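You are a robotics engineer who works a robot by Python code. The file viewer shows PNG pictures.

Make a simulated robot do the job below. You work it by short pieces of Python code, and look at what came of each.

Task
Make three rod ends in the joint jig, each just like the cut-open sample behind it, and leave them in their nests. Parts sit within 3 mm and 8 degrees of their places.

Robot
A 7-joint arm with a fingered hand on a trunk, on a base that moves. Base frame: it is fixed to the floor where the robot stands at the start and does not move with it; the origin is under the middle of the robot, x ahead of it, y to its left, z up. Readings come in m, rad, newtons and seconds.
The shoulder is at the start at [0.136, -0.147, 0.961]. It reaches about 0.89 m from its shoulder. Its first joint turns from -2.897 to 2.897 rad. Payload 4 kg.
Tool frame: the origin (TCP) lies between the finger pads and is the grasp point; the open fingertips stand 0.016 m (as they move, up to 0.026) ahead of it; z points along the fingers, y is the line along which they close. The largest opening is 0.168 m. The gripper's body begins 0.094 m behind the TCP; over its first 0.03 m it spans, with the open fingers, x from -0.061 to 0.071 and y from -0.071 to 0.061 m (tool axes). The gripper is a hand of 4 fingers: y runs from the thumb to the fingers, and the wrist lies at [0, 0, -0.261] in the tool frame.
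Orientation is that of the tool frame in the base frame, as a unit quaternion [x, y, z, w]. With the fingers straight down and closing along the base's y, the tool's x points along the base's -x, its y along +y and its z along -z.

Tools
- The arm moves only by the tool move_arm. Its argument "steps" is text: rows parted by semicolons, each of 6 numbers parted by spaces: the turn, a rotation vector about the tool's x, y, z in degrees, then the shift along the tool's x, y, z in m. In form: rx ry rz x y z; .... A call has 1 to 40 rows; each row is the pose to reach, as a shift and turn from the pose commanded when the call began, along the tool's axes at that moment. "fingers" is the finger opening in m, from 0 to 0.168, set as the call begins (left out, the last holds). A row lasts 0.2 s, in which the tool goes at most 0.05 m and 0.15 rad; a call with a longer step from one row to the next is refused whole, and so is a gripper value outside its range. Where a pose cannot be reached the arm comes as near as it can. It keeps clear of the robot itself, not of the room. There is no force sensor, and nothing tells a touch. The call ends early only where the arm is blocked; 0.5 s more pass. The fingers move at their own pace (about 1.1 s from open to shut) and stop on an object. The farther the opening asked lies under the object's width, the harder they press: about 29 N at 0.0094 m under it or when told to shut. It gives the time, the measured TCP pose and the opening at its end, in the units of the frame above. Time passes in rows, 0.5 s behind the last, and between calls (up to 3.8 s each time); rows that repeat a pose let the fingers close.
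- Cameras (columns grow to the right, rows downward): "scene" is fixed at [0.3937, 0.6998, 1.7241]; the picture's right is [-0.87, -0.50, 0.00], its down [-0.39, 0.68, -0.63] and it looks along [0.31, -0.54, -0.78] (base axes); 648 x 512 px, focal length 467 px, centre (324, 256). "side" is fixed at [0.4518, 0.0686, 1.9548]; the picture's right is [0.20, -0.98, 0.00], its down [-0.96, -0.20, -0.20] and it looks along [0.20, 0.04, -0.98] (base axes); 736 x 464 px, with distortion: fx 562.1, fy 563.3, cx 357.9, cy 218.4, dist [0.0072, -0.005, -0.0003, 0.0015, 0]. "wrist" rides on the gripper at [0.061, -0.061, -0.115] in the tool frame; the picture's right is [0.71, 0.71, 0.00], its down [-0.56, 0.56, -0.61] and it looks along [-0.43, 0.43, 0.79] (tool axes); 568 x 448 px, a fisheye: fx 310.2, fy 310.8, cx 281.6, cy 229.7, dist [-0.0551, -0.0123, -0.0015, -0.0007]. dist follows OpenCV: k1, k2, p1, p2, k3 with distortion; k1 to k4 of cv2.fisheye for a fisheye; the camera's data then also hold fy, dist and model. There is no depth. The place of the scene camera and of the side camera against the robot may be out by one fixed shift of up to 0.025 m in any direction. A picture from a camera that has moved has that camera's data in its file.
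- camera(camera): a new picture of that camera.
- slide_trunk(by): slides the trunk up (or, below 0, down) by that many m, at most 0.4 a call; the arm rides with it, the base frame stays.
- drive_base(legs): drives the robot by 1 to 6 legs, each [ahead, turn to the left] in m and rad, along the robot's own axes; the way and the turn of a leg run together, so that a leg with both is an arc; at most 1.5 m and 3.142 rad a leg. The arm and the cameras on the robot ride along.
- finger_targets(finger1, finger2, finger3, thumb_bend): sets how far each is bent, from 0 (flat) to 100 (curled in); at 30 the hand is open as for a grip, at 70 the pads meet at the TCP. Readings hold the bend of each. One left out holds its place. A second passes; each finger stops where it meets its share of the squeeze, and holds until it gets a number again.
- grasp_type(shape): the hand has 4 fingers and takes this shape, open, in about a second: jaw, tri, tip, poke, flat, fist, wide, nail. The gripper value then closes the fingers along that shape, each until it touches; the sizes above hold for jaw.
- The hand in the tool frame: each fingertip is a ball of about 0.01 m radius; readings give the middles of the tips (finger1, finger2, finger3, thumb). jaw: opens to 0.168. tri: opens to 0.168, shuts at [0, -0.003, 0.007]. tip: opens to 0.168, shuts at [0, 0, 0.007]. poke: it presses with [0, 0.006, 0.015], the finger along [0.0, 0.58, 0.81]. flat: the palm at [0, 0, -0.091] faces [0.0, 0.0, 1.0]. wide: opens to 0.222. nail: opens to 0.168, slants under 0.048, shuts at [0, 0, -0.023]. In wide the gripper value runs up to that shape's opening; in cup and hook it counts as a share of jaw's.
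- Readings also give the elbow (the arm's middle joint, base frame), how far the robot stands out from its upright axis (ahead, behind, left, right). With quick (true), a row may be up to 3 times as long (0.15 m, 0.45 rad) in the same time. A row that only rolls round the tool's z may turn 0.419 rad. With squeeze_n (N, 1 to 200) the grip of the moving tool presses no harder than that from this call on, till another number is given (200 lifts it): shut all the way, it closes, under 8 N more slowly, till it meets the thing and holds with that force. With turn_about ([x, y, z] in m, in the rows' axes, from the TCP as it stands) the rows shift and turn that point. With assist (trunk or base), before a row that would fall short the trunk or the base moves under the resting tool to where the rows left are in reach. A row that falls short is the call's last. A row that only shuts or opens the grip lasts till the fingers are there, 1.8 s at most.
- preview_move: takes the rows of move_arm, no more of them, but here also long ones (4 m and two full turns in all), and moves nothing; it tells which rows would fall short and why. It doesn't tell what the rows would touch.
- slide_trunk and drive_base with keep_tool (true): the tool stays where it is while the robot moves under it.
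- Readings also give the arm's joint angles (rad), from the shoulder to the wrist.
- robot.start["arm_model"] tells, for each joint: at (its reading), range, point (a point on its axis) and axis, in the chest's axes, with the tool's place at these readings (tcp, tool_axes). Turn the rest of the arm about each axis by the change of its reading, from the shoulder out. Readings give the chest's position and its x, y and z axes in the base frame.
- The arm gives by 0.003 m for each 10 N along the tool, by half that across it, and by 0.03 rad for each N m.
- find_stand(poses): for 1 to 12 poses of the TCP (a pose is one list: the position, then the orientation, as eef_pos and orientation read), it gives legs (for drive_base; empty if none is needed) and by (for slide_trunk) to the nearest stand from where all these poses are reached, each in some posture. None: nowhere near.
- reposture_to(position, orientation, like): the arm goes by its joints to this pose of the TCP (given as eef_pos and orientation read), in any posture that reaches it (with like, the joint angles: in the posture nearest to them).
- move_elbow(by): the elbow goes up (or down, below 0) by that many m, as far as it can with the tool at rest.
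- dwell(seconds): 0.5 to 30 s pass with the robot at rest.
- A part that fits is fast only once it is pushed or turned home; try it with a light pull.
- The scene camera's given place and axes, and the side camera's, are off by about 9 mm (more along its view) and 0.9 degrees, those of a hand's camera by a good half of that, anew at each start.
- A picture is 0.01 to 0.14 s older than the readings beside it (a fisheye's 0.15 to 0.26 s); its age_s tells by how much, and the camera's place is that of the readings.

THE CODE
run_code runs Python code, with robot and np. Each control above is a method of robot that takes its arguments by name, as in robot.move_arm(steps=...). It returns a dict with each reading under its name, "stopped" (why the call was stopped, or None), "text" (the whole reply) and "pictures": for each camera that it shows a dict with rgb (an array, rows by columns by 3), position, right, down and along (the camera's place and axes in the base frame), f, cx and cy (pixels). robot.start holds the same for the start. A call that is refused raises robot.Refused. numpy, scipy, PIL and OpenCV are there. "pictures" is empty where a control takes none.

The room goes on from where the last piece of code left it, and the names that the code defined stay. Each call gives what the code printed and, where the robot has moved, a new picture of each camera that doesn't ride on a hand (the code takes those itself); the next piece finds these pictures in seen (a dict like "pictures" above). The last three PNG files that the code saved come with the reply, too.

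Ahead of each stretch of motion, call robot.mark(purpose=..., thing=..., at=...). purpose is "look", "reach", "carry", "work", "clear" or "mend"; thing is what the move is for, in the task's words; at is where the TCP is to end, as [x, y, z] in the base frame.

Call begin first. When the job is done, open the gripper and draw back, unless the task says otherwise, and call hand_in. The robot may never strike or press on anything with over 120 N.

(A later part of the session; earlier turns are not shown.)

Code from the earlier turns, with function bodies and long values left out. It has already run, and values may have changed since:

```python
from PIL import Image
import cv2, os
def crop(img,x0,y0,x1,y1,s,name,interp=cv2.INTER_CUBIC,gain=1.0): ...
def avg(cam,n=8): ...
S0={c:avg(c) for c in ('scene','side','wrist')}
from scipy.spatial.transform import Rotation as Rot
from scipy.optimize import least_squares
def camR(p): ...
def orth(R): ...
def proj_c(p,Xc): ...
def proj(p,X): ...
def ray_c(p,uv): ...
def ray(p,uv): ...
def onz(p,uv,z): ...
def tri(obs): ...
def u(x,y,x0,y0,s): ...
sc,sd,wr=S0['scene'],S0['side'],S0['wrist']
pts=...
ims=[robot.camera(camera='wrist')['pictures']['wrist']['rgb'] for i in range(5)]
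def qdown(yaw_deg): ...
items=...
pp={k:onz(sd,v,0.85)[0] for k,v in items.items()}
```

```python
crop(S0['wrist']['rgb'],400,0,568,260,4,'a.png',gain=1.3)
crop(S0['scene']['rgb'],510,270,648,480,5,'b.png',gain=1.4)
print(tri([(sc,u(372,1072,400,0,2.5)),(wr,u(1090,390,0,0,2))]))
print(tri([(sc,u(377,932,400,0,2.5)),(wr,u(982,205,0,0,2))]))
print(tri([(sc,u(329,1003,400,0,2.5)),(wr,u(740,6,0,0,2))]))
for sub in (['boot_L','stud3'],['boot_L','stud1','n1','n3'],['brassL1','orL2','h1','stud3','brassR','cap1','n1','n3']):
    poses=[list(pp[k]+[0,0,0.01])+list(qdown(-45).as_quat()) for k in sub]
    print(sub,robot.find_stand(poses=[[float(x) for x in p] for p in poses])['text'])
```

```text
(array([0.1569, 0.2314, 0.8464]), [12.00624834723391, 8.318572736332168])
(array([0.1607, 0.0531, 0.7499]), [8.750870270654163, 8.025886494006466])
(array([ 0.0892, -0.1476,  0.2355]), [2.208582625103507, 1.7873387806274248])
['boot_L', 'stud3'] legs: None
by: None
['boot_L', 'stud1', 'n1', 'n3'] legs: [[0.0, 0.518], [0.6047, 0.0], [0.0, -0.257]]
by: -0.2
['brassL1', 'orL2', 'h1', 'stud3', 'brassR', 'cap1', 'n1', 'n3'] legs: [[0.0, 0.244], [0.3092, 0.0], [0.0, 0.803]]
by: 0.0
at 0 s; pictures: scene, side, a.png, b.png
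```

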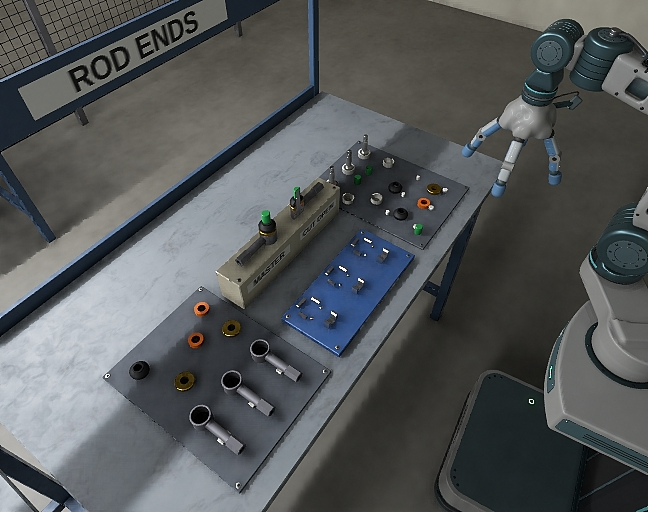

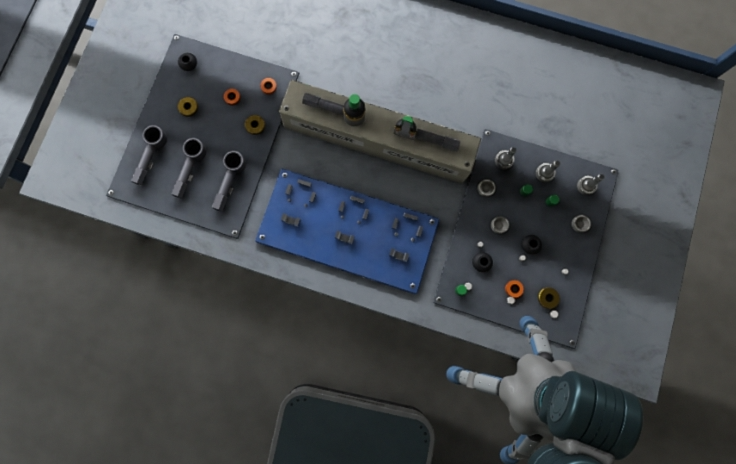

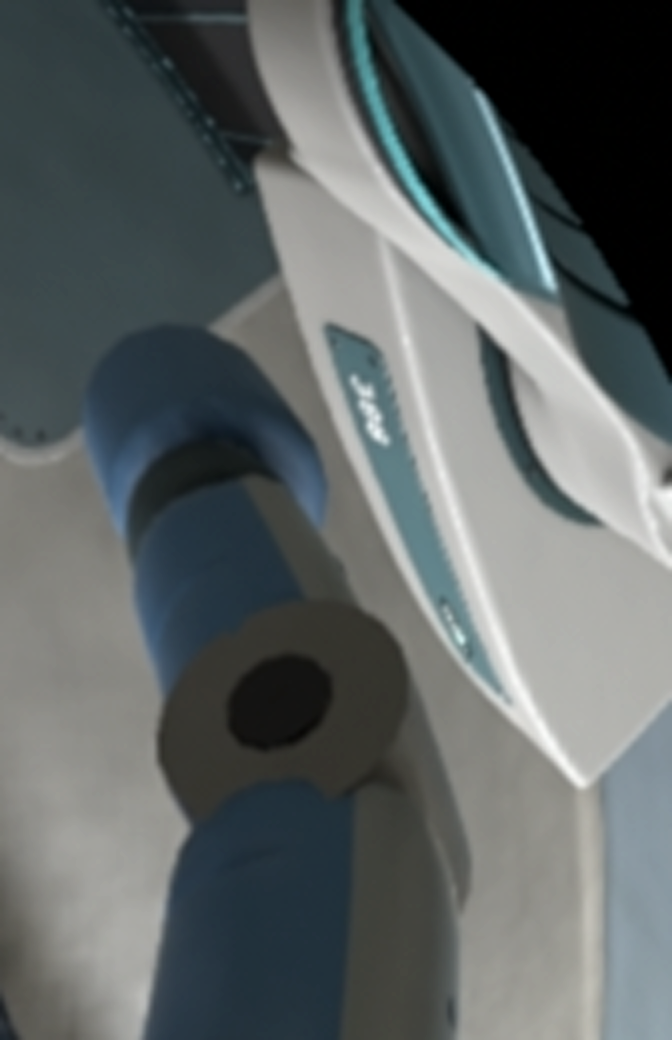

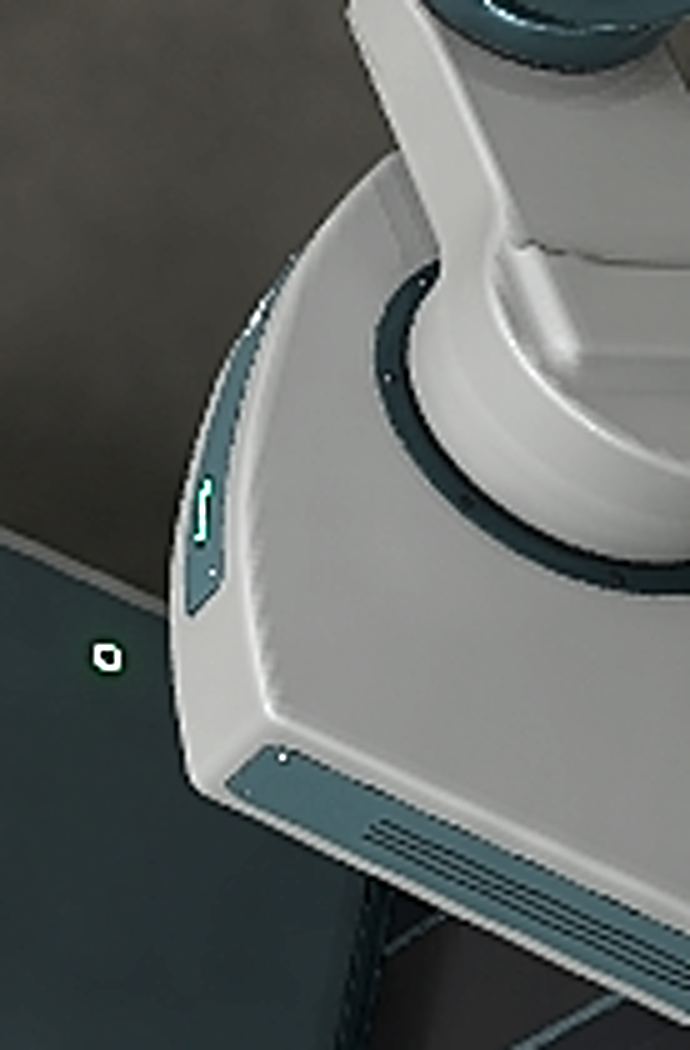

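```python
ringp=np.array([u(x,y,510,270,5) for x,y in [(436,262),(392,296),(376,350),(398,447),(478,532),(600,586),(688,593)]])
def fitcirc(xy):
    A=np.c_[2*xy,np.ones(len(xy))]; s=np.linalg.lstsq(A,(xy**2).sum(1),rcond=None)[0]; return s[:2],np.sqrt(s[2]+s[0]**2+s[1]**2)
for z in (0.80,0.85,0.88,0.91): print(z,fitcirc(onz(sc,ringp,z)[:,:2]))
print(tri([(sc,u(272,717,510,270,5)),(wr,u(585,780,400,0,4))]))
print(tri([(sc,u(205,512,510,270,5)),(wr,u(453,625,400,0,4))]))
print('top front',onz(sc,[u(x,y,510,270,5) for x,y in [(272,717),(245,520),(270,330),(330,210),(395,152)]],0.88))
print('low front',onz(sc,[u(x,y,510,270,5) for x,y in [(195,790),(170,600),(190,460),(240,335)]],0.82))
AM=robot.start['arm_model']
def fk_chest(q):
    T=np.eye(4)
    pts_=[]
    for i in range(7):
        a=np.array(AM['axis'][i]); a=a/np.linalg.norm(a); p=np.array(AM['point'][i])
        pts_.append((T@np.r_[p,1])[:3])
        R=Rot.from_rotvec(a*(q[i]-AM['at'][i])).as_matrix()
        Ti=np.eye(4); Ti[:3,:3]=R; Ti[:3,3]=p-R@p; T=T@Ti
    T0=np.eye(4); T0[:3,:3]=np.array(AM['tool_axes']).T; T0[:3,3]=AM['tcp']
    return T@T0,pts_
def ik(pos,R,base,zc,q0=None,n=6):
    x,y,h=base; Rb=Rot.from_euler('z',h)
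    pl=Rb.inv().apply(np.array(pos)-[x,y,zc]); Rl=Rb.inv()*R
    lo=np.array(AM['range'])[:,0]; hi=np.array(AM['range'])[:,1]
    best=None
    az=np.arctan2(pl[1],pl[0]-0.06)
    for q1 in (-az+0.3,-az+1.0):
      for q7 in (-2,0,2):
        qi=np.clip(np.array([q1,-0.4,0.7,1.0,0,1.4,q7]),lo+.01,hi-.01)
        def f(q):
            T,_=fk_chest(q); return np.r_[(T[:3,3]-pl)*10,(Rot.from_matrix(T[:3,:3]).inv()*Rl).as_rotvec(),1e-3*(q-qi)]
        s=least_squares(f,qi,bounds=(lo,hi),max_nfev=60)
        e=np.linalg.norm(s.fun[:6])
        if best is None or e<best[0]-1e-4: best=(e,s.x)
        if e<1e-3: return best
    return best
print(fk_chest(robot.start['joint angles'])[0])
for base in [(0.27,0.12,-0.1),(0.28,0.15,-0.1)]:
    print(base)
    for k in ['boot_L','brassL1','orL2','h1','stud3','cap1']:
        e,q=ik(pp[k]+[0,0,0.05 if 'stud' in k else 0.01],qdown(-45),base,1.106); print(k,round(e,4),q)
```

```text
0.8 (array([ 0.0608, -0.0346]), np.float64(0.08224025104546674))
0.85 (array([0.0788, 0.0051]), np.float64(0.07779050258504763))
0.88 (array([0.0896, 0.029 ]), np.float64(0.07512065350879607))
0.91 (array([0.1004, 0.0528]), np.float64(0.07245080443254481))
(array([0.1555, 0.2043, 0.8696]), [5.333660359988364, 3.794900460984415])
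(array([0.1883, 0.1091, 0.8308]), [4.260819164462472, 3.8504696363988913])
top front [[ 0.1671  0.2135  0.88  ]
 [ 0.1928  0.1398  0.88  ]
 [ 0.2024  0.0501  0.88  ]
 [ 0.1928 -0.0214  0.88  ]
 [ 0.1744 -0.0655  0.88  ]]
low front [[0.1705 0.2226 0.82  ]
 [0.1971 0.1503 0.82  ]
 [0.2046 0.0839 0.82  ]
 [0.1996 0.0129 0.82  ]]
[[-1.      0.001   0.0006  0.4138]
 [ 0.001   1.     -0.0003 -0.1947]
 [-0.0006 -0.0003 -1.      0.0456]
 [ 0.      0.      0.      1.    ]]
(0.27, 0.12, -0.1)
boot_L 0.0913 [-0.7121 -0.0004  1.41    0.2608  0.0002  1.3856 -0.1732]
brassL1 0.0 [-0.6811 -0.1137  0.8757  1.2703 -0.      0.9956 -0.0907]
orL2 0.0 [-0.3658 -0.1732  0.8437  1.3299 -0.      0.968  -0.3465]
h1 0.0 [-0.8173 -0.1222  0.8062  1.3994 -0.      0.936   0.0539]
stud3 0.0 [ 0.8344 -0.2985  0.9482  0.9889 -0.0001  1.2045 -1.4214]
cap1 0.0 [ 1.6221 -1.5053  0.2707  2.3378 -0.      0.5331 -1.0024]
(0.28, 0.15, -0.1)
boot_L 0.0011 [-0.6857 -0.0008  1.4071  0.2628  0.      1.4706 -0.1991]
brassL1 0.0 [-0.6363 -0.1383  0.7793  1.4491 -0.      0.9132 -0.1109]
orL2 0.0 [-0.3181 -0.1877  0.7709  1.4645 -0.      0.9062 -0.3797]
h1 0.0 [-0.7958 -0.1229  0.709   1.5782 -0.      0.8544  0.0332]
stud3 0.0 [ 0.8174 -0.219   1.0073  0.88   -0.0001  1.2543 -1.4839]
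cap1 0.0 [ 1.6498 -1.4228  0.2786  2.3252 -0.      0.5378 -1.1124]
at 0 s; pictures: none, as the robot has not moved
```

```python
def arc(p,s,a,t=1.0):
    x,y,h=p; s*=t; a*=t
    if abs(a)<1e-6: return (x+s*np.cos(h),y+s*np.sin(h),h)
    r=s/a; return (x+r*(np.sin(h+a)-np.sin(h)), y-r*(np.cos(h+a)-np.cos(h)), h+a)
chest=np.array([[0.155,0.195],[0.18,0.11],[0.195,0],[0.18,-0.11],[0.155,-0.195]])
nrm=np.array([np.cos(-0.1),np.sin(-0.1)]); e0=np.array([0.52,0.13])
for s1 in (0.0,0.06,0.1,0.15):
    def f(v):
        p=arc(arc((-0.0015,0,0),s1,v[0]),v[1],-0.1-v[0]); return [p[0]-0.275,p[1]-0.145]
    v=least_squares(f,[0.8,0.2]).x
    p1=arc((0,0,0),s1,v[0]); cl=[]
    for t in np.linspace(0,1,21):
        p=arc(p1,v[1],-0.1-v[0],t); R2=np.array([[np.cos(p[2]),-np.sin(p[2])],[np.sin(p[2]),np.cos(p[2])]])
        cl.append(((e0-(chest@R2.T+p[:2]))@nrm).min())
    print(s1,v,min(cl),cl[-1])
```

```text
0.0 [1.066  0.3306] 0.048781015500004306 0.048781015500004306
0.06 [1.0476 0.2695] 0.048781015494900666 0.048781015494900666
0.1 [1.0354 0.2288] 0.04878101768136927 0.04878101768136927
0.15 [1.02   0.1779] 0.04878101526071229 0.04878101526071229
at 0 s; pictures: none, as the robot has not moved
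```

```python
def f(v):
    p=arc(arc(arc((-0.0015,0,0),0.04,v[0]),v[1],0),0.11,-0.1-v[0]); return [p[0]-0.275,p[1]-0.145]
v=least_squares(f,[0.6,0.2]).x; print(v)
p1=arc(arc((0,0,0),0.04,v[0]),v[1],0); cl=[]
for t in np.linspace(0,1,21):
    p=arc(p1,0.11,-0.1-v[0],t); R2=np.array([[np.cos(p[2]),-np.sin(p[2])],[np.sin(p[2]),np.cos(p[2])]])
    cl.append(((e0-(chest@R2.T+p[:2]))@nrm).min())
print(min(cl))
assert min(cl)>0.04
LOG=[]
def show(r):
    print({k:r[k] for k in ('stopped','t','eef_pos','orientation','grip_width','bend','joint angles','robot x, y, heading','chest position') if k in r})
robot.mark(purpose='reach',thing='housings and parts on the trays',at=[0.667,-0.09,1.136])
r=robot.slide_trunk(by=0.05); show(r)
r=robot.drive_base(legs=[[0.04,float(v[0])],[float(v[1]),0.0],[0.11,float(-0.1-v[0])]]); show(r); print(r['text'])
last=r
W={}
def snap(name,n=4):
    p=avg('wrist',n); p['r']=last; W[name]=p
    Image.fromarray(cv2.resize(p['rgb'],None,fx=2.5,fy=2.5,interpolation=cv2.INTER_CUBIC)).save('w.png')
    return p
W['w0']=S0['wrist']; W['w0']['r']=robot.start
p=snap('w1'); print(p['position'],p['age_s'])
```

```text
[0.65   0.1707]
0.04878101548646123
{'stopped': None, 't': 1.3, 'eef_pos': [0.4138, -0.1952, 1.1363], 'orientation': [0.0, 1.0, -0.001, 0.0], 'grip_width': 0.168, 'bend': [30.0, 30.0, 30.0, 30.0], 'joint angles': [1.098, -0.93, -0.15, 1.703, -0.007, 1.588, -1.731], 'robot x, y, heading': [-0.0015, -0.0004, -0.001], 'chest position': [-0.0001, -0.0011, 1.0905]}
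{'stopped': None, 't': 6.5, 'eef_pos': [0.67, -0.0836, 1.1352], 'orientation': [0.042, 0.999, 0.0, 0.001], 'grip_width': 0.168, 'bend': [30.0, 30.0, 30.0, 30.0], 'joint angles': [1.098, -0.929, -0.152, 1.703, -0.009, 1.59, -1.731], 'robot x, y, heading': [0.2733, 0.1453, -0.082], 'chest position': [0.2744, 0.1446, 1.0897]}
t: 6.5
eef_pos: [0.67, -0.0836, 1.1352]
orientation: [0.042, 0.999, 0.0, 0.001]
grip_width: 0.168
shape: jaw
bend: [30.0, 30.0, 30.0, 30.0]
fingertips: [[0.0924, 0.0002, 0.0075], [-0.0003, 0.0926, 0.0076], [-0.0928, 0.0005, 0.0076], [-0.0001, -0.0936, 0.0073]]
joint angles: [1.098, -0.929, -0.152, 1.703, -0.009, 1.59, -1.731]
elbow: [0.3925, -0.0132, 1.3549]
trunk travel left (down, up): [-0.575, 0.015]
robot x, y, heading: [0.2733, 0.1453, -0.082]
stands out: [0.518, 0.257, 0.267, 0.299]
chest position: [0.2744, 0.1446, 1.0897]
chest axes: [[0.9967, -0.0813, 0.0003], [0.0813, 0.9967, -0.0001], [-0.0003, 0.0001, 1.0]]
[ 0.6045 -0.1393  1.2521] 0.249
at 6 s; pictures: scene, side, w.png
```

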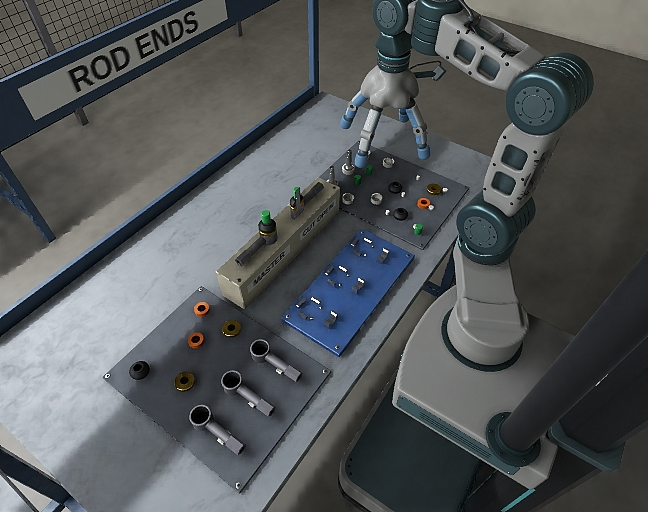

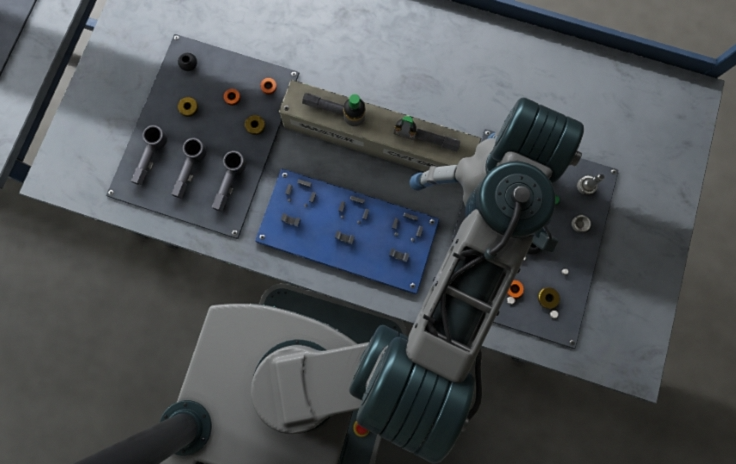

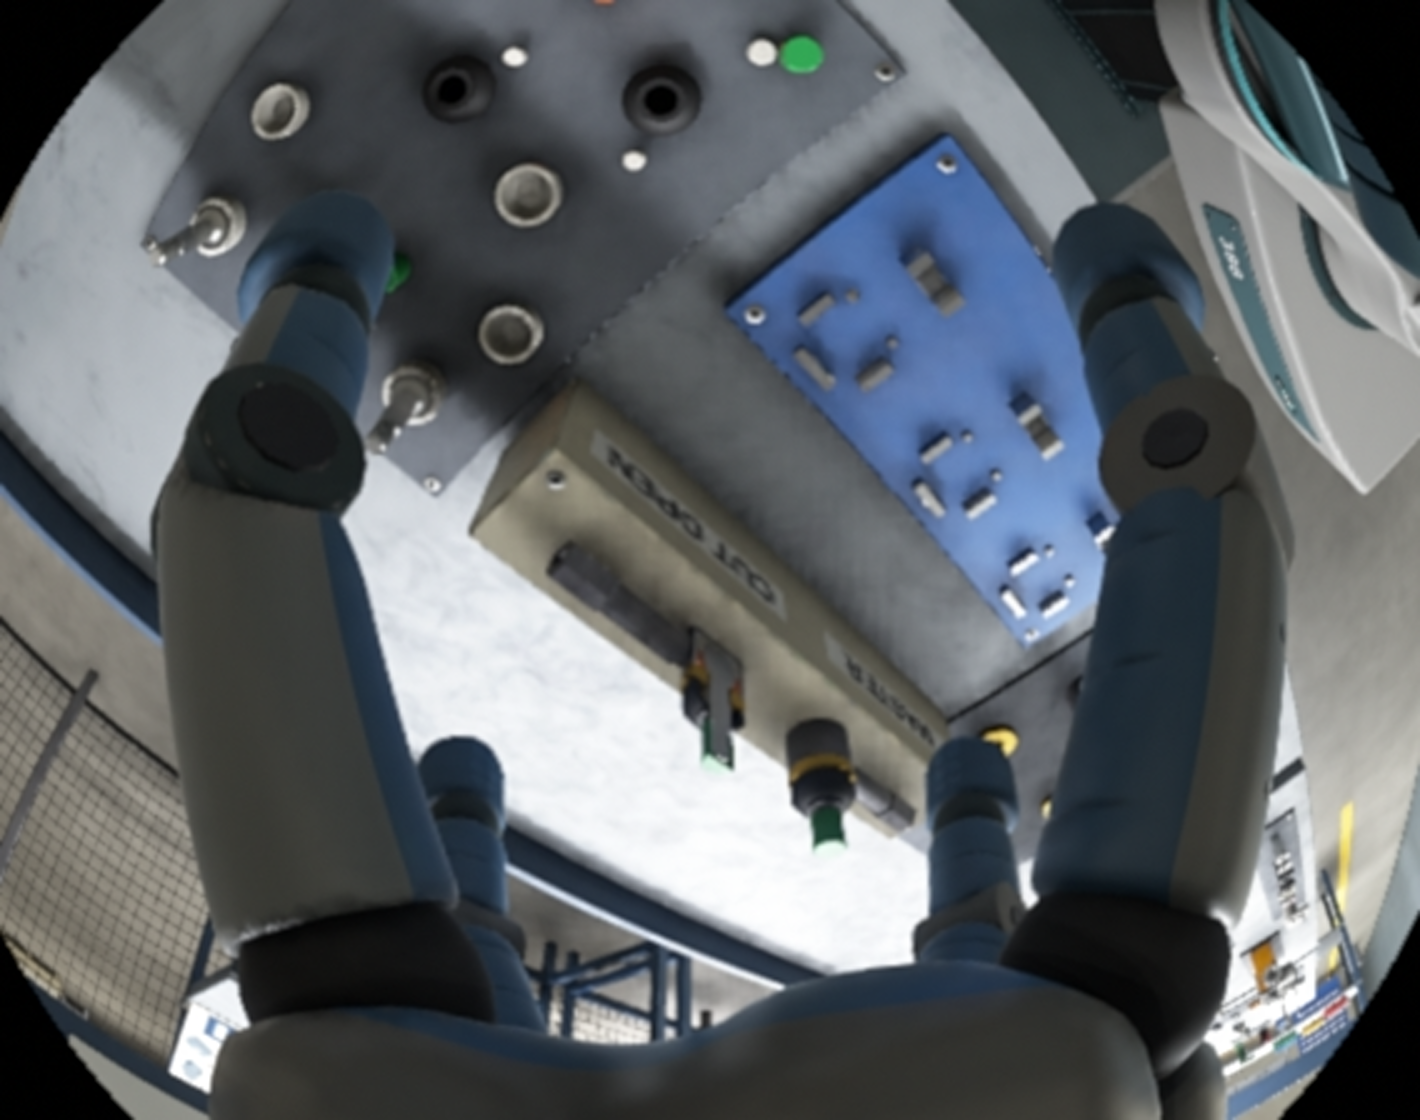

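```python
from scipy.spatial.transform import Slerp
CMD={'p':np.array(last['eef_pos'])+[0,0,0.0008],'R':qdown(np.degrees(-0.083))}
print((CMD['R'].inv()*Rot.from_quat(last['orientation'])).as_rotvec())
HIST=[]
def mkpath(wps,v=0.04,w=0.12,blend=0.03,vend=None,p0=None,R0=None):
    # wps: list of (pos,R or None); smooth corners, ease in and out
    ps=[CMD['p'] if p0 is None else p0]; Rs=[CMD['R'] if R0 is None else R0]
    for p_,R_ in wps:
        ps.append(np.array(p_,float)); Rs.append(Rs[-1] if R_ is None else R_)
    L=[0]
    for i in range(1,len(ps)):
        L.append(L[-1]+max(np.linalg.norm(ps[i]-ps[i-1]),(Rs[i-1].inv()*Rs[i]).magnitude()*v/w,1e-6))
    L=np.array(L); ps=np.array(ps); sl=Slerp(L,Rot.concatenate(Rs))
    def pos(s):
        for i in range(1,len(ps)-1):
            b=min(blend,(L[i]-L[i-1])*0.5,(L[i+1]-L[i])*0.5)
            if abs(s-L[i])<b:
                t=(s-L[i]+b)/(2*b); a=lin(L[i]-b); c=lin(L[i]+b)
                return (1-t)**2*a+2*t*(1-t)*ps[i]+t*t*c
        return lin(s)
    def lin(s): return np.array([np.interp(s,L,ps[:,k]) for k in range(3)])
    T=L[-1]; ve=vend or v*0.3
    n=1
    while True:
        st=np.array([min(v,v*0.4*(i+1),ve*(1+0.8*(n-1-i))) for i in range(n)])
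        if st.sum()>=T: break
        n+=1
    s=np.minimum(np.cumsum(st)*T/st.sum(),T)
    return [(pos(x),sl(x)) for x in s]
def rows_of(path):
    Ri=CMD['R'].inv(); out=[]
    for p_,R_ in path:
        rv=np.degrees((Ri*R_).as_rotvec()); d=Ri.apply(p_-CMD['p'])
        out.append(' '.join('%.4f'%x for x in rv)+' '+' '.join('%.5f'%x for x in d))
    return '; '.join(out)
def run(path,quiet=False,**kw):
    global last
    r=robot.move_arm(steps=rows_of(path),**kw); last=r
    CMD['p']=np.array(path[-1][0]); CMD['R']=path[-1][1]
    e=np.array(r['eef_pos'])-CMD['p']; er=(Rot.from_quat(r['orientation'])*CMD['R'].inv()).as_rotvec()
    HIST.append((CMD['p'].copy(),CMD['R'],r))
    if not quiet or r['stopped']: print('t',r['t'],'stopped',r['stopped'],'cmd',CMD['p'],'err mm',np.round(e*1000,1),'rot mrad',np.round(er*1000,0),'grip',r['grip_width'],'q',r['joint angles'],'zc',r['chest position'][2])
    extra=[l for l in r['text'].split('\n') if l.split(':')[0] not in ('t','eef_pos','orientation','grip_width','shape','bend','fingertips','joint angles','elbow','trunk travel left (down, up)','robot x, y, heading','stands out','chest position','chest axes')]
    if extra: print('NOTE',extra)
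    return r
def go(wps,v=0.04,w=0.12,blend=0.03,vend=None,hold=0,**kw):
    path=mkpath(wps,v,w,blend,vend); path+= [path[-1]]*hold
    return run(path,**kw)
def prev(wps,**kw): return robot.preview_move(steps=rows_of(mkpath(wps,**kw)))['text']
def snap(name,n=4,s=2.5):
    p=avg('wrist',n); p['r']=last; p['cmd']=(CMD['p'].copy(),CMD['R']); W[name]=p
    Image.fromarray(cv2.resize(p['rgb'],None,fx=s,fy=s,interpolation=cv2.INTER_CUBIC)).save('w.png')
    return p
W['w1']['cmd']=(CMD['p'].copy(),CMD['R'])
w1=W['w1']
print([robot.camera(camera='wrist')['pictures']['wrist']['position'] for i in range(3)])
print('cut top',tri([(sc,u(745,205,230,170,11)),(w1,u(718,766,0,0,2.5)),(sd,u(775,365,330,85,10))]))
print('master top',tri([(sc,u(390,475,230,170,11)),(w1,u(829,846,0,0,2.5)),(sd,u(245,140,330,85,10))]))
print('blockR',tri([(sc,u(538,270,200,120,4)),(sd,u(1136,521,240,60,5)),(w1,u(555,479,0,0,2.5))]))
print('jigFR',tri([(wr,u(463,583,0,0,2)),(w1,u(755,315,0,0,2.5))]))
print('jigNR',tri([(wr,u(591,511,0,0,2)),(w1,u(947,164,0,0,2.5))]))
print('RtNL',tri([(wr,u(551,451,0,0,2)),(w1,u(885,72,0,0,2.5))]))
print(prev([((0.735,0.06,0.985),qdown(-50))]))
```

```text
[-0.0001 -0.002   0.001 ]
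[array([ 0.6045, -0.1393,  1.2521]), array([ 0.6045, -0.1393,  1.2521]), array([ 0.6045, -0.1393,  1.2521])]
cut top (array([0.8312, 0.0615, 1.0119]), [2.8202968265737267, 2.3907932116822908, 2.6061476817951275])
master top (array([0.8504, 0.1617, 1.0135]), [3.1247662904315874, 1.4605899777806899, 3.840632379623602])
blockR (array([ 0.8075, -0.0696,  0.9158]), [1.34562888471161, 2.391581388754143, 1.2966068511146438])
jigFR (array([ 0.6862, -0.0381,  0.8699]), [0.9346517931707006, 1.2056421148569705])
jigNR (array([ 0.5564, -0.0228,  0.8687]), [0.5851509382889281, 0.6830569568637431])
RtNL (array([ 0.5421, -0.0776,  0.8607]), [0.6385024997113232, 0.7180713546952092])
every row is in reach
fingertips at the last pose, as now bent (base frame): [[0.675, 0.131, 0.978], [0.806, 0.12, 0.978], [0.795, -0.011, 0.978], [0.664, 0.0, 0.978]]
at 6 s; pictures: scene, side
```

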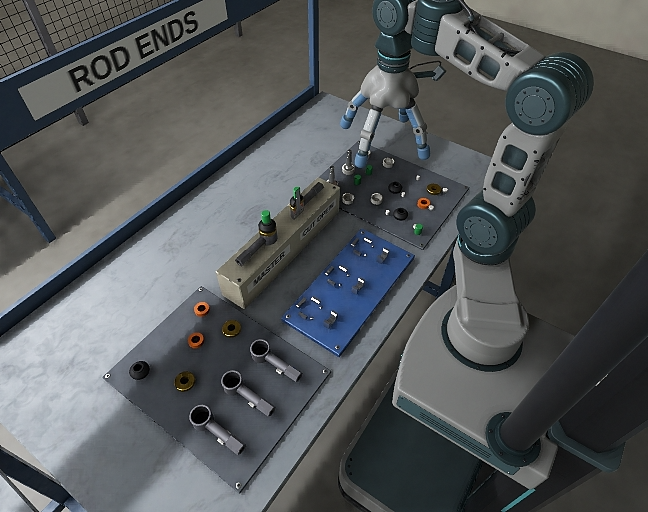

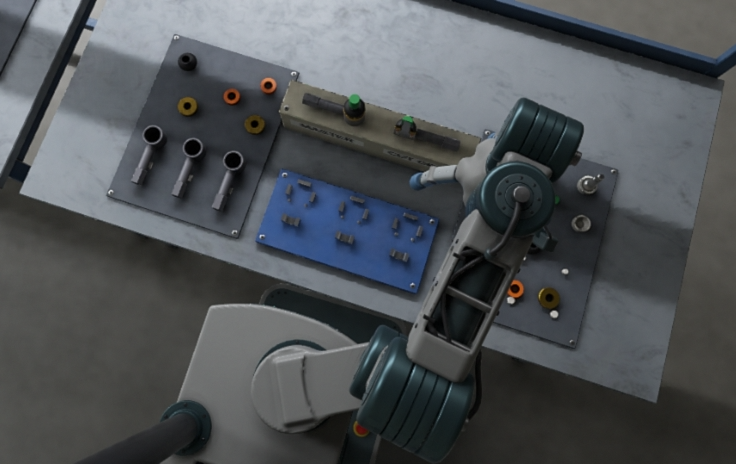

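```python
# nominal wrist mount from all pictures
def tool_pose(name):
    r=W[name]['r']; return np.array(r['eef_pos']),Rot.from_quat(r['orientation'])
for k in W:
    p_,R_=tool_pose(k); print(k,R_.inv().apply(W[k]['position']-p_), (R_.inv().as_matrix()@camR(W[k])).T.ravel())
OBS={}  # point -> {view: uv}
def add(pt,view,uv): OBS.setdefault(pt,{})[view]=np.array(uv,float)
for k,o in pts.items():
    for (p_,uv),nm in zip(o,('scene','side','w0')): add(k,nm,uv)
for k,xy in {'jigFR':(755,315),'jigNR':(947,164),'RtNL':(885,72),'jigFL':(1032,635),'blockR':(555,479),'mastercap':(829,846),'cap1':(803,54),'RtFL':(432,484),'stud1':(378,444),'stud3':(160,260)}.items(): add(k,'w1',u(*xy,0,0,2.5))
add('RtFL','side',u(337,113,420,110,5))
for k,a,b,c,d in [('peg1',(750,367),(301,670),(382,503),(634,160)),('peg2',(812,294),(513,739),(298,430),(514,56)),('peg4',(858,425),(241,881),(462,441),(762,52)),('boot1',(802,362),(319,758),(395,479),(661,99)),('boot2',(785,258),(566,667),None,(452,90)),('seat2',(706,310),(402,573),(322,512),(528,196)),('seat1',(592,309),(334,387),None,(510,335)),('seat3',(754,166),(808,566),None,(279,111))]:
    add(k,'scene',u(*a,200,120,4)); add(k,'side',u(*b,420,110,5)); add(k,'w1',u(*d,0,0,2.5))
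    if c: add(k,'w0',u(*c,0,0,2))
MT0=np.array([0.0608,-0.0608,-0.115]); 
a_=np.array([-0.4353,0.4353,0.788]); a_/=np.linalg.norm(a_); r_=np.array([1,1,0])/2**.5; MR0=Rot.from_matrix(np.array([r_,np.cross(a_,r_),a_]).T)
print(MR0.as_matrix().T)
LEVEL=[['jigNL','jigFL','jigFR','jigNR'],['RtNL','RtNR','RtFR','RtFL','LtFR','LtFL','LtNL','LtNR'],['h1','h2','h3'],['blockL','blockR'],['stud1','stud2','stud3'],['seat1','seat2','seat3'],['boot1','boot2']]
CAL={}
def view_prior(k):
    # mean of the pose reading, and of the pose that the camera's data imply
    p1,R1=tool_pose(k); R2=Rot.from_matrix(orth(camR(W[k])))*MR0.inv(); p2=W[k]['position']-R2.apply(MT0)
    return (p1+p2)/2, Rot.concatenate([R1,R2]).mean()
def mkcam(base,pos,R):
    c={k:base[k] for k in base if k in('f','fy','cx','cy','dist','model','rgb','rgbf')}; M=R.as_matrix()
    c.update(position=pos,right=M[:,0],down=M[:,1],along=M[:,2]); return c
def BA(verbose=True,sig={'scene':0.5,'side':0.4},sw=0.4):
    views=sorted({v for o in OBS.values() for v in o if v in W}); names=[k for k in OBS if len(OBS[k])>=2]
    pri={k:view_prior(k) for k in views}
    def cams(x):
        C={}; m=x[:6]; MR=MR0*Rot.from_rotvec(m[3:]); MT=MT0+m[:3]
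        for j,k in enumerate(('scene','side')):
            d=x[9+6*j:15+6*j]; C[k]=mkcam(S0[k],S0[k]['position']+x[6:9]+d[:3],Rot.from_matrix(orth(camR(S0[k])))*Rot.from_rotvec(d[3:]))
        for j,k in enumerate(views):
            d=x[21+6*j:27+6*j]; R=Rot.from_rotvec(d[3:])*pri[k][1]; p_=pri[k][0]+d[:3]
            C[k]=mkcam(W[k],p_+R.apply(MT),R*MR); C[k]['tool']=(p_,R)
        return C,MT,MR
    n0=21+6*len(views); x0=np.zeros(n0); C,_,_=cams(x0)
    X0=np.array([CAL.get('X',{}).get(k,tri([(C[v],uv) for v,uv in OBS[k].items()])[0]) for k in names])
    s0=np.r_[[0.004]*3,[0.006]*3,[0.015]*3,([0.007]*3+[0.01]*3)*2,([0.0006]*3+[0.001]*3)*len(views)]
    byv={v:([i for i,k in enumerate(names) if v in OBS[k]]) for v in list(views)+['scene','side']}
    uvs={v:np.array([OBS[names[i]][v] for i in byv[v]]) for v in byv}
    def res(x):
        C,_,_=cams(x); X=x[n0:].reshape(-1,3); out=[x[:n0]/s0]
        for v in byv:
            if byv[v]: out.append(((proj(C[v],X[byv[v]])-uvs[v])/sig.get(v,sw)).ravel())
        for g in LEVEL:
            z=np.array([X[names.index(k),2] for k in g if k in names])
            if len(z)>1: out.append((z-z.mean())/0.0002)
        return np.concatenate(out)
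    s=least_squares(res,np.r_[x0,X0.ravel()],loss='soft_l1',f_scale=2,x_scale=1e-3,max_nfev=60)
    C,MT,MR=cams(s.x); X=s.x[n0:].reshape(-1,3)
    CAL.update(C=C,MT=MT,MR=MR,X=dict(zip(names,X)),x=s.x)
    cov=np.linalg.pinv(s.jac.T@s.jac); sdv=np.sqrt(np.diag(cov))
    print('mount',s.x[:6],'sd',sdv[:6],'shift',s.x[6:9])
    for v in byv:
        if byv[v]:
            e=np.linalg.norm(proj(C[v],X[byv[v]])-uvs[v],axis=1); print(v,len(e),'rms %.2f max %.2f'%(np.sqrt((e**2).mean()),e.max()),names[byv[v][e.argmax()]], (s.x[21+6*views.index(v):27+6*views.index(v)]*1000).round(1) if v in views else '')
    if verbose:
        for i,k in enumerate(names): print(k,X[i],(sdv[n0+3*i:n0+3*i+3]*1000).round(1))
BA()
```

```text
w0 [ 0.0599 -0.0602 -0.1145] [ 0.707   0.7072 -0.0015 -0.557   0.5555 -0.6173 -0.4357  0.4373  0.7867]
w1 [ 0.0604 -0.061  -0.117 ] [ 0.7092  0.7052 -0.0011 -0.5577  0.5598 -0.6129 -0.4315  0.4352  0.7901]
[[ 0.7071  0.7071  0.    ]
 [-0.5572  0.5572 -0.6156]
 [-0.4353  0.4353  0.788 ]]
mount [-0.0013  0.0001  0.0002  0.0043  0.0006 -0.0072] sd [0.0039 0.0038 0.0039 0.0032 0.0029 0.0027] shift [-0.0071  0.0011  0.003 ]
w0 11 rms 0.38 max 0.76 seat2 [-0.   0.2  0.   0.3  0.1 -0. ]
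w1 18 rms 0.26 max 0.49 stud3 [ 0.  -0.2 -0.  -0.4 -0.1  0.2]
scene 30 rms 0.41 max 1.13 peg4 
side 31 rms 0.23 max 0.48 stud3 
jigNL [0.5885 0.2794 0.8663] [4.6 4.7 4.3]
jigFL [0.7193 0.2663 0.8663] [4.5 4.7 4.3]
jigFR [ 0.6874 -0.038   0.8662] [4.2 4.2 4.3]
jigNR [ 0.5567 -0.0242  0.8662] [4.2 4.2 4.3]
RtNL [ 0.5428 -0.0791  0.8584] [4.1 4.1 4.3]
RtNR [ 0.5154 -0.3396  0.8584] [4.1 4.1 4.3]
RtFR [ 0.8654 -0.3756  0.8584] [4.2 4.1 4.3]
LtFR [0.9364 0.2997 0.8584] [4.8 4.9 4.3]
LtFL [0.9639 0.56   0.8584] [5.3 5.6 4.3]
LtNL [0.6135 0.5971 0.8584] [5.1 5.6 4.3]
LtNR [0.5866 0.3361 0.8584] [4.6 4.9 4.3]
h1 [0.7389 0.5367 0.8852] [5.  5.4 4.4]
h2 [0.7303 0.4524 0.8852] [4.9 5.2 4.4]
h3 [0.7214 0.3678 0.8852] [4.7 5.  4.4]
mastercap [0.8382 0.1489 1.0235] [4.4 4.5 4.2]
blockL [0.8271 0.2785 0.9432] [4.6 4.8 4.3]
blockR [ 0.7899 -0.0753  0.9432] [4.2 4.1 4.3]
cap1 [ 0.5672 -0.1158  0.8772] [4.1 4.1 4.2]
orange1 [ 0.5915 -0.2166  0.8669] [4.  4.  4.3]
stud3 [ 0.8237 -0.3246  0.9286] [4.1 4.1 4.4]
stud2 [ 0.8317 -0.2409  0.9286] [4.2 4.1 4.4]
stud1 [ 0.8405 -0.1567  0.9286] [4.2 4.  4.4]
RtFL [ 0.8936 -0.1166  0.8584] [4.3 4.2 4.3]
peg1 [ 0.6626 -0.1382  0.8664] [4.1 4.  4.3]
peg2 [ 0.6534 -0.2226  0.8657] [4.  4.  4.3]
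peg4 [ 0.5784 -0.1294  0.8611] [4.1 4.1 4.3]
boot1 [ 0.6288 -0.1484  0.8758] [4.  4.  4.3]
boot2 [ 0.683  -0.2356  0.8758] [4.  4.  4.3]
seat2 [ 0.7086 -0.1689  0.868 ] [4.1 4.  4.3]
seat1 [ 0.777  -0.1314  0.868 ] [4.1 4.1 4.3]
seat3 [ 0.7435 -0.3238  0.868 ] [4.  4.1 4.3]
at 6 s; pictures: none, as the robot has not moved
```

```python
robot.mark(purpose='look',thing='cut-open sample',at=[0.728,0.062,1.0])
r=go([((0.728,0.062,1.0),qdown(-50.7))],fingers=0.15)
p=snap('w2',n=6)
def rect(c,target,up=(0,0,1),half=0.05,n=900,name=None,gain=1.0,img=None,gamma=1.0):
    # virtual pinhole view from camera c towards target
    t=np.array(target)-c['position']; D=np.linalg.norm(t); t/=D
    rr=np.cross(t,up); rr/=np.linalg.norm(rr); dd=np.cross(t,rr)
    g=(np.arange(n)+.5-n/2)/(n/2)*half; A,B=np.meshgrid(g,g)
    X=np.array(target)+A.reshape(-1,1)*rr+B.reshape(-1,1)*dd
    uv=proj(c,X).astype(np.float32).reshape(n,n,2)
    im=cv2.remap((c['rgbf'] if img is None else img).astype(np.float32),uv[...,0],uv[...,1],cv2.INTER_CUBIC)
    im=(255*np.clip(im*gain/255,0,1)**gamma).astype(np.uint8)
    if name: Image.fromarray(im).save(name)
    return im
def wcam(k):
    if k in CAL['C']: return CAL['C'][k]
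    p_,R=view_prior(k); c=mkcam(W[k],p_+R.apply(CAL['MT']),R*CAL['MR']); c['tool']=(p_,R); return c
rect(wcam('w2'),(0.828,0.052,0.982),half=0.05,n=1100,name='a.png',gain=1.5,gamma=0.85)
```

```text
t 8.7 stopped None cmd [0.728 0.062 1.   ] err mm [ 0.   0.  -1.9] rot mrad [ 1.  2. -2.] grip 0.1505 q [0.738, -0.974, -0.089, 2.121, -0.002, 1.11, -0.529] zc 1.0897
NOTE ["joints allow a turn about the tool's z of: [3.84, -2.443]"]
at 9 s; pictures: scene, side, w.png, a.png
```

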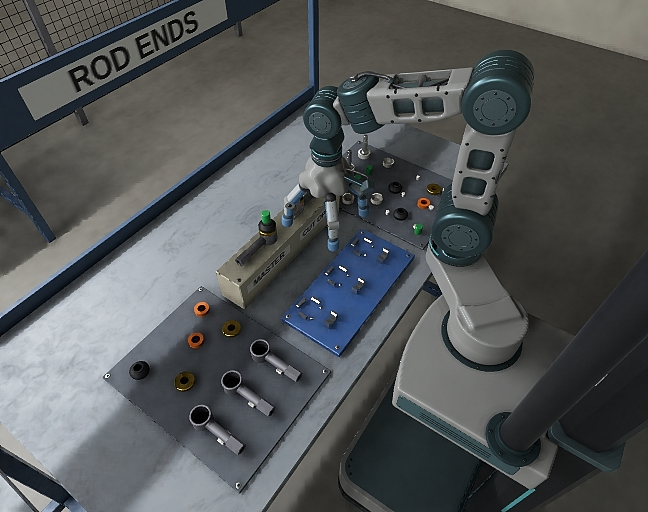

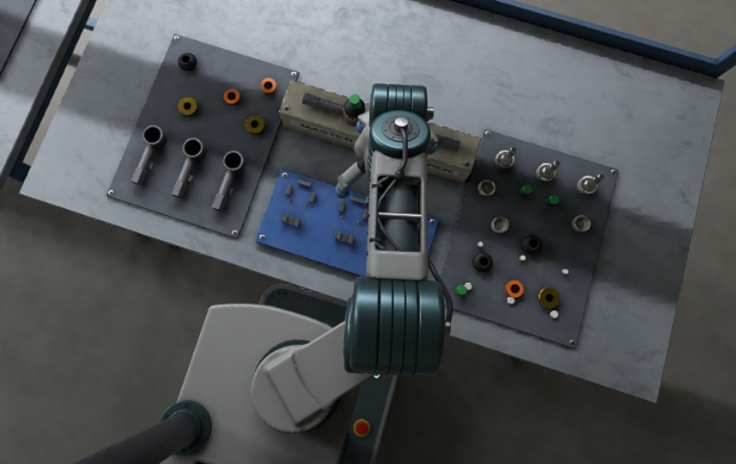

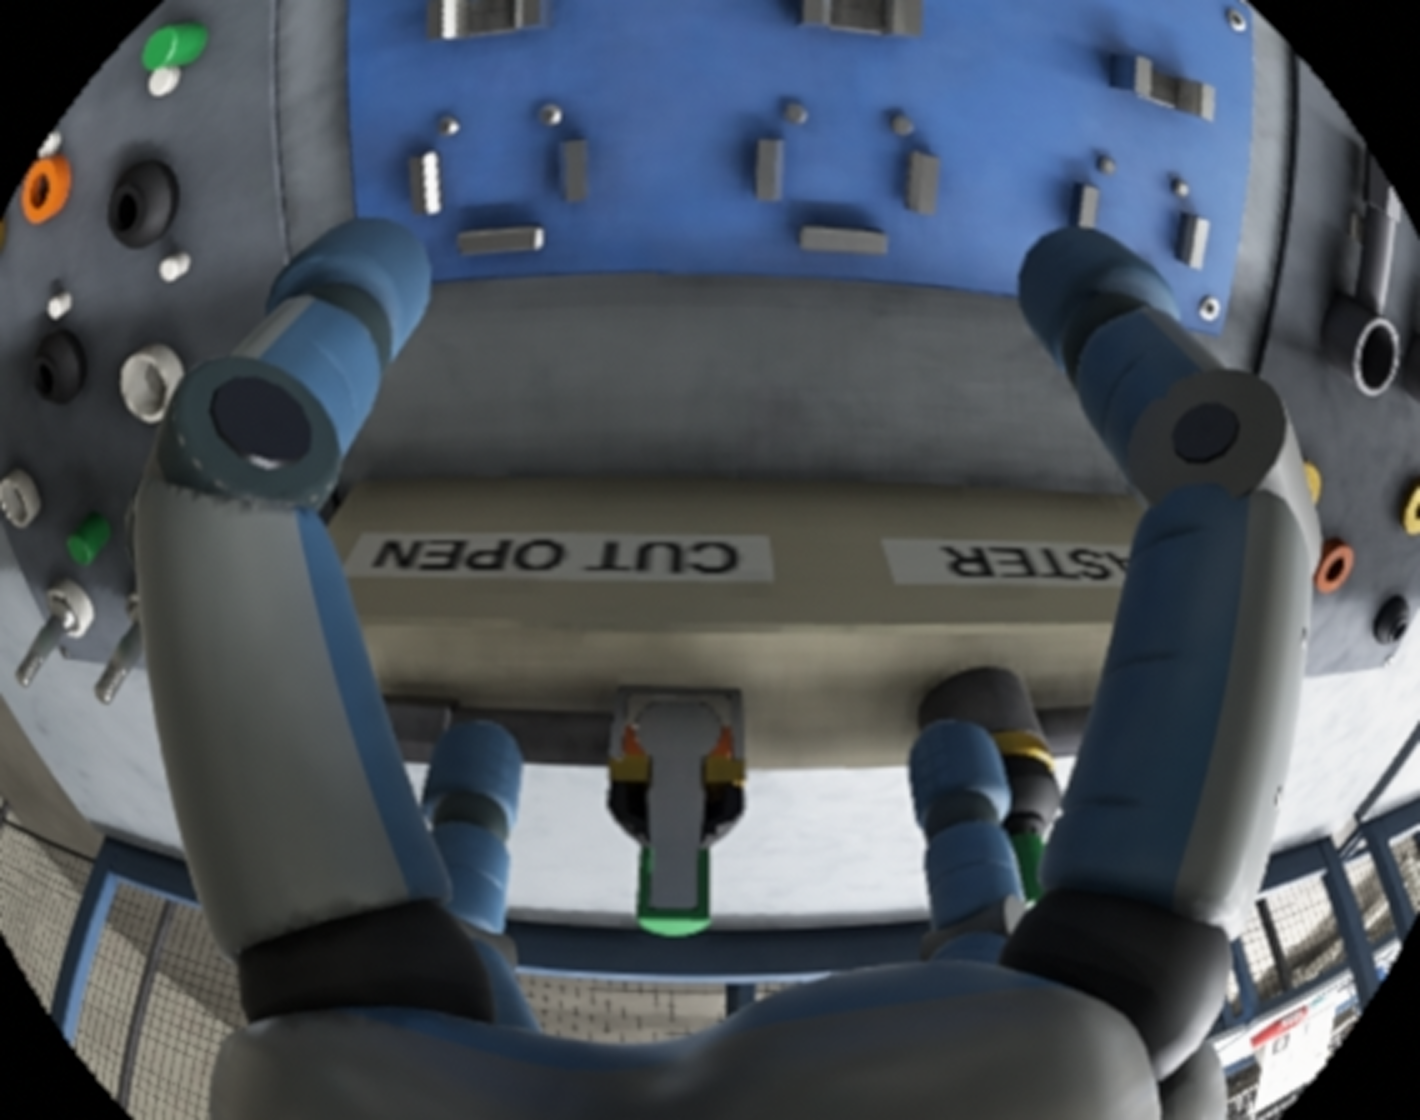

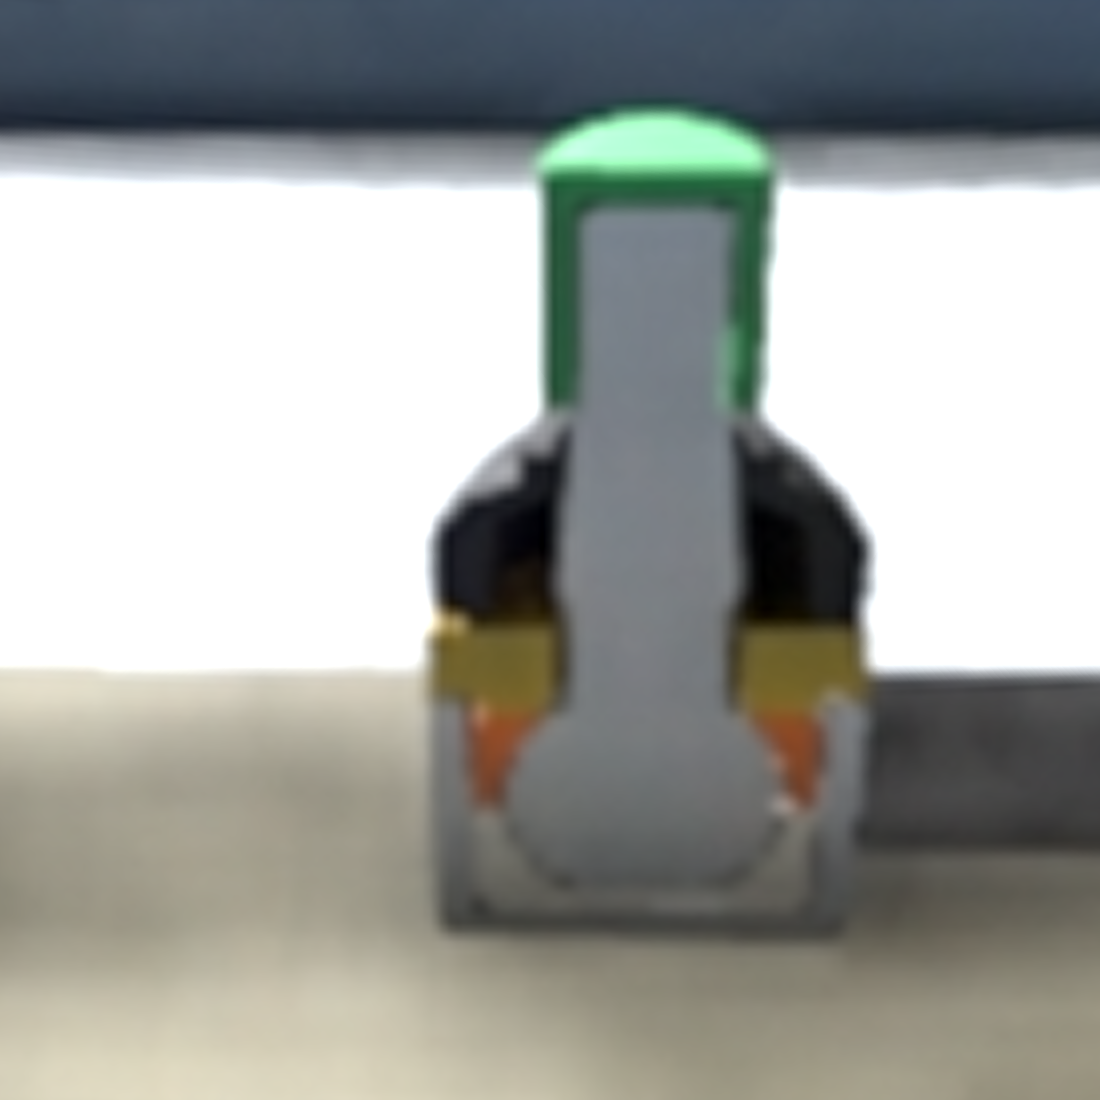

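```python
def plane(c,O,ex,ey,hx,hy,ppm=10,name=None,gain=1.0,gamma=1.0,grid=None):
    nx,ny=int(2*hx*1000*ppm),int(2*hy*1000*ppm)
    gx=(np.arange(nx)+.5)/ppm/1000-hx; gy=hy-(np.arange(ny)+.5)/ppm/1000; A,B=np.meshgrid(gx,gy)
    X=np.array(O)+A.reshape(-1,1)*np.array(ex)+B.reshape(-1,1)*np.array(ey)
    uv=proj(c,X).astype(np.float32).reshape(ny,nx,2)
    im=cv2.remap(c['rgbf'].astype(np.float32),uv[...,0],uv[...,1],cv2.INTER_CUBIC)
    im=(255*np.clip(im*gain/255,0,1)**gamma).astype(np.uint8).copy()
    if grid:
        for a in np.arange(-np.floor(hx/grid),np.floor(hx/grid)+1)*grid:
            x=int((a+hx)*1000*ppm); cv2.line(im,(x,0),(x,12),(255,0,0),1); cv2.putText(im,'%d'%round(a*1000),(x-8,26),0,0.4,(255,0,0),1)
            for b in np.arange(-np.floor(hy/grid),np.floor(hy/grid)+1)*grid: cv2.circle(im,(x,int((hy-b)*1000*ppm)),1,(255,0,0),-1)
        for b in np.arange(-np.floor(hy/grid),np.floor(hy/grid)+1)*grid:
            y=int((hy-b)*1000*ppm); cv2.line(im,(0,y),(12,y),(255,0,0),1); cv2.putText(im,'%d'%round(b*1000),(14,y+4),0,0.4,(255,0,0),1)
    if name: Image.fromarray(im).save(name)
    return im
for k,xy in {'jigFL':(1210,308),'jigNL':(1237,19),'cap1':(162,48),'stud3':(24,681),'stud2':(105,697)}.items(): add(k,'w2',u(*xy,0,0,2.5))
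pins={'pin3R':((449,125),(853,296),(863,896),(690,506)),'pin3L':((551,114),(893,343),(780,871),(660,540)),'pin2R':((795,114),(967,437),(593,810),(591,621)),'pin2L':((900,125),(997,476),(510,785),(559,660)),'pin1R':((1106,164),(1049,552),(329,727),(481,750)),'pin1L':((1181,187),(1070,581),(246,700),(445,794))}
for k,(a,b,c,d) in pins.items():
    add(k,'w2',u(*a,0,0,2.5)); add(k,'w1',u(*b,0,0,2.5)); add(k,'side',u(*c,240,60,5)); add(k,'scene',u(*d,200,120,4))
LEVEL.append(list(pins))
add('cuttop','w2',u(674,917,0,0,2.5)); add('cuttop','w1',u(718,762,0,0,2.5)); add('cuttop','side',u(775,360,330,85,10))
add('h3','w2',u(1376,356,0,0,2.5))
BA()
```

```text
mount [ 0.0032 -0.0037  0.0002  0.0083  0.0012 -0.0077] sd [0.0017 0.0016 0.0039 0.0022 0.0025 0.0026] shift [-0.009  -0.0017  0.0016]
w0 11 rms 0.42 max 0.89 seat2 [-0.   0.3  0.3  0.4 -0.  -0.2]
w1 25 rms 0.31 max 0.71 stud3 [ 0.1 -0.5 -0.4 -0.9 -0.3 -0.4]
w2 13 rms 0.25 max 0.52 pin2L [-0.   0.2  0.1  0.5  0.1  0.9]
scene 36 rms 0.40 max 1.18 peg4 
side 38 rms 0.27 max 0.47 RtNL 
jigNL [0.5836 0.2748 0.8658] [2.2 2.2 4.1]
jigFL [0.7136 0.2606 0.8658] [1.9 2.1 4.1]
jigFR [ 0.6813 -0.0429  0.8658] [1.4 1.4 4.1]
jigNR [ 0.5508 -0.029   0.8658] [1.6 1.6 4.1]
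RtNL [ 0.5369 -0.0838  0.8583] [1.6 1.5 4.1]
RtNR [ 0.5092 -0.3442  0.8583] [1.8 1.8 4.1]
RtFR [ 0.8587 -0.3801  0.8583] [1.6 1.4 4.1]
LtFR [0.9302 0.2937 0.8583] [2.2 2.3 4.1]
LtFL [0.9579 0.5532 0.8583] [2.9 3.2 4.1]
LtNL [0.6088 0.5912 0.8583] [2.9 3.3 4.1]
LtNR [0.5816 0.331  0.8583] [2.3 2.4 4.1]
h1 [0.7339 0.5308 0.8845] [2.7 3.  4.2]
h2 [0.7253 0.4467 0.8845] [2.5 2.7 4.2]
h3 [0.7168 0.3622 0.8845] [2.2 2.4 4.2]
mastercap [0.8325 0.1439 1.0224] [1.7 1.8 4.1]
blockL [0.8215 0.273  0.9429] [2.  2.1 4.2]
blockR [ 0.7839 -0.08    0.9429] [1.3 1.2 4.2]
cap1 [ 0.5612 -0.1204  0.8768] [1.5 1.4 4.1]
orange1 [ 0.5855 -0.2212  0.867 ] [1.6 1.4 4.2]
stud3 [ 0.8168 -0.3286  0.9297] [1.3 1.4 4.2]
stud2 [ 0.8254 -0.2449  0.9296] [1.2 1.4 4.2]
stud1 [ 0.8335 -0.1611  0.9296] [1.3 1.2 4.2]
RtFL [ 0.887  -0.1215  0.8583] [1.4 1.3 4.1]
peg1 [ 0.6566 -0.143   0.8661] [1.4 1.3 4.2]
peg2 [ 0.6474 -0.2273  0.8657] [1.4 1.3 4.2]
peg4 [ 0.5725 -0.1341  0.8609] [1.5 1.4 4.2]
boot1 [ 0.6229 -0.1531  0.8756] [1.4 1.3 4.2]
boot2 [ 0.677  -0.2404  0.8756] [1.3 1.3 4.2]
seat2 [ 0.7024 -0.1737  0.8678] [1.3 1.3 4.2]
seat1 [ 0.7707 -0.1362  0.8679] [1.3 1.2 4.2]
seat3 [ 0.7373 -0.3286  0.8679] [1.3 1.4 4.2]
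pin3R [ 0.6382 -0.0124  0.8665] [1.5 1.4 4.1]
pin3L [0.6418 0.0215 0.8666] [1.5 1.5 4.1]
pin2R [0.6503 0.0966 0.8665] [1.6 1.6 4.1]
pin2L [0.654  0.1303 0.8666] [1.7 1.7 4.1]
pin1R [0.6619 0.2057 0.8665] [1.9 1.9 4.1]
pin1L [0.6655 0.2401 0.8665] [1.9 2.  4.1]
cuttop [0.8131 0.0461 1.023 ] [1.4 1.4 4. ]
at 9 s; pictures: none, as the robot has not moved
```

```python
C=CAL['C']; X=CAL['X']
th=np.arctan2(*(X['jigFL']-X['jigFR'])[[0,1]]); print('table yaw',-np.degrees(th), -np.degrees(np.arctan2(*(X['LtNL']-X['RtNR'])[[0,1]])), -np.degrees(np.arctan2(*(X['blockL']-X['blockR'])[[0,1]])))
TY=-th; EX=np.array([np.cos(TY),np.sin(TY),0]); EY=np.array([-np.sin(TY),np.cos(TY),0]); EZ=np.array([0,0,1.])
plane(C['w2'],X['cuttop']-[0,0,0.04],-EY,EZ,0.035,0.048,ppm=12,name='a.png',gain=1.6,gamma=0.85,grid=0.005)
def toolcam(k):
    return mkcam(W[k],CAL['MT'],CAL['MR'])
def sphere_outline(c,Xc,r,n=60):
    d=Xc-c['position']; D=np.linalg.norm(d); d/=D; a=np.cross(d,[0.3,0.2,1]); a/=np.linalg.norm(a); b=np.cross(d,a)
    t=np.linspace(0,2*np.pi,n); rr=r*np.sqrt(1-(r/D)**2)
    return proj(c,Xc-d*r*r/D+rr*(np.outer(np.cos(t),a)+np.outer(np.sin(t),b)))
def overlay(c,curves,box=None,s=3,name='b.png',gain=1.3,gamma=1.0,dots=True):
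    im=c['rgbf']; x0,y0,x1,y1=box or (0,0,im.shape[1],im.shape[0])
    im=cv2.resize(im[y0:y1,x0:x1].astype(np.float32),None,fx=s,fy=s,interpolation=cv2.INTER_CUBIC); im=(255*np.clip(im*gain/255,0,1)**gamma).astype(np.uint8).copy()
    for i,cu in enumerate(curves):
        col=[(255,0,0),(255,255,0),(0,255,255),(255,0,255),(0,255,0)][i%5]
        for q in np.atleast_2d(cu): cv2.circle(im,(int(round((q[0]-x0+.5)*s-.5)),int(round((q[1]-y0+.5)*s-.5))),1,col,-1)
    if name: Image.fromarray(im).save(name)
    return im
c=toolcam('w2'); print(W['w2']['r']['fingertips'],W['w2']['r']['bend'])
overlay(c,[sphere_outline(c,np.array(t),0.01) for t in W['w2']['r']['fingertips']],box=(60,60,540,400),s=3,gain=1.6)
crop(seen['scene']['rgb'],270,140,390,260,9,'c.png',gain=1.4)
```

```text
table yaw -6.064015901649765 -6.079942720998681 -6.086864195116379
[[0.0836, -0.0001, 0.0069], [0.0004, 0.0836, 0.0071], [-0.0839, -0.0003, 0.0073], [0.0001, -0.0832, 0.0072]] [34.0, 35.0, 34.0, 34.0]
at 9 s; pictures: a.png, b.png, c.png
```

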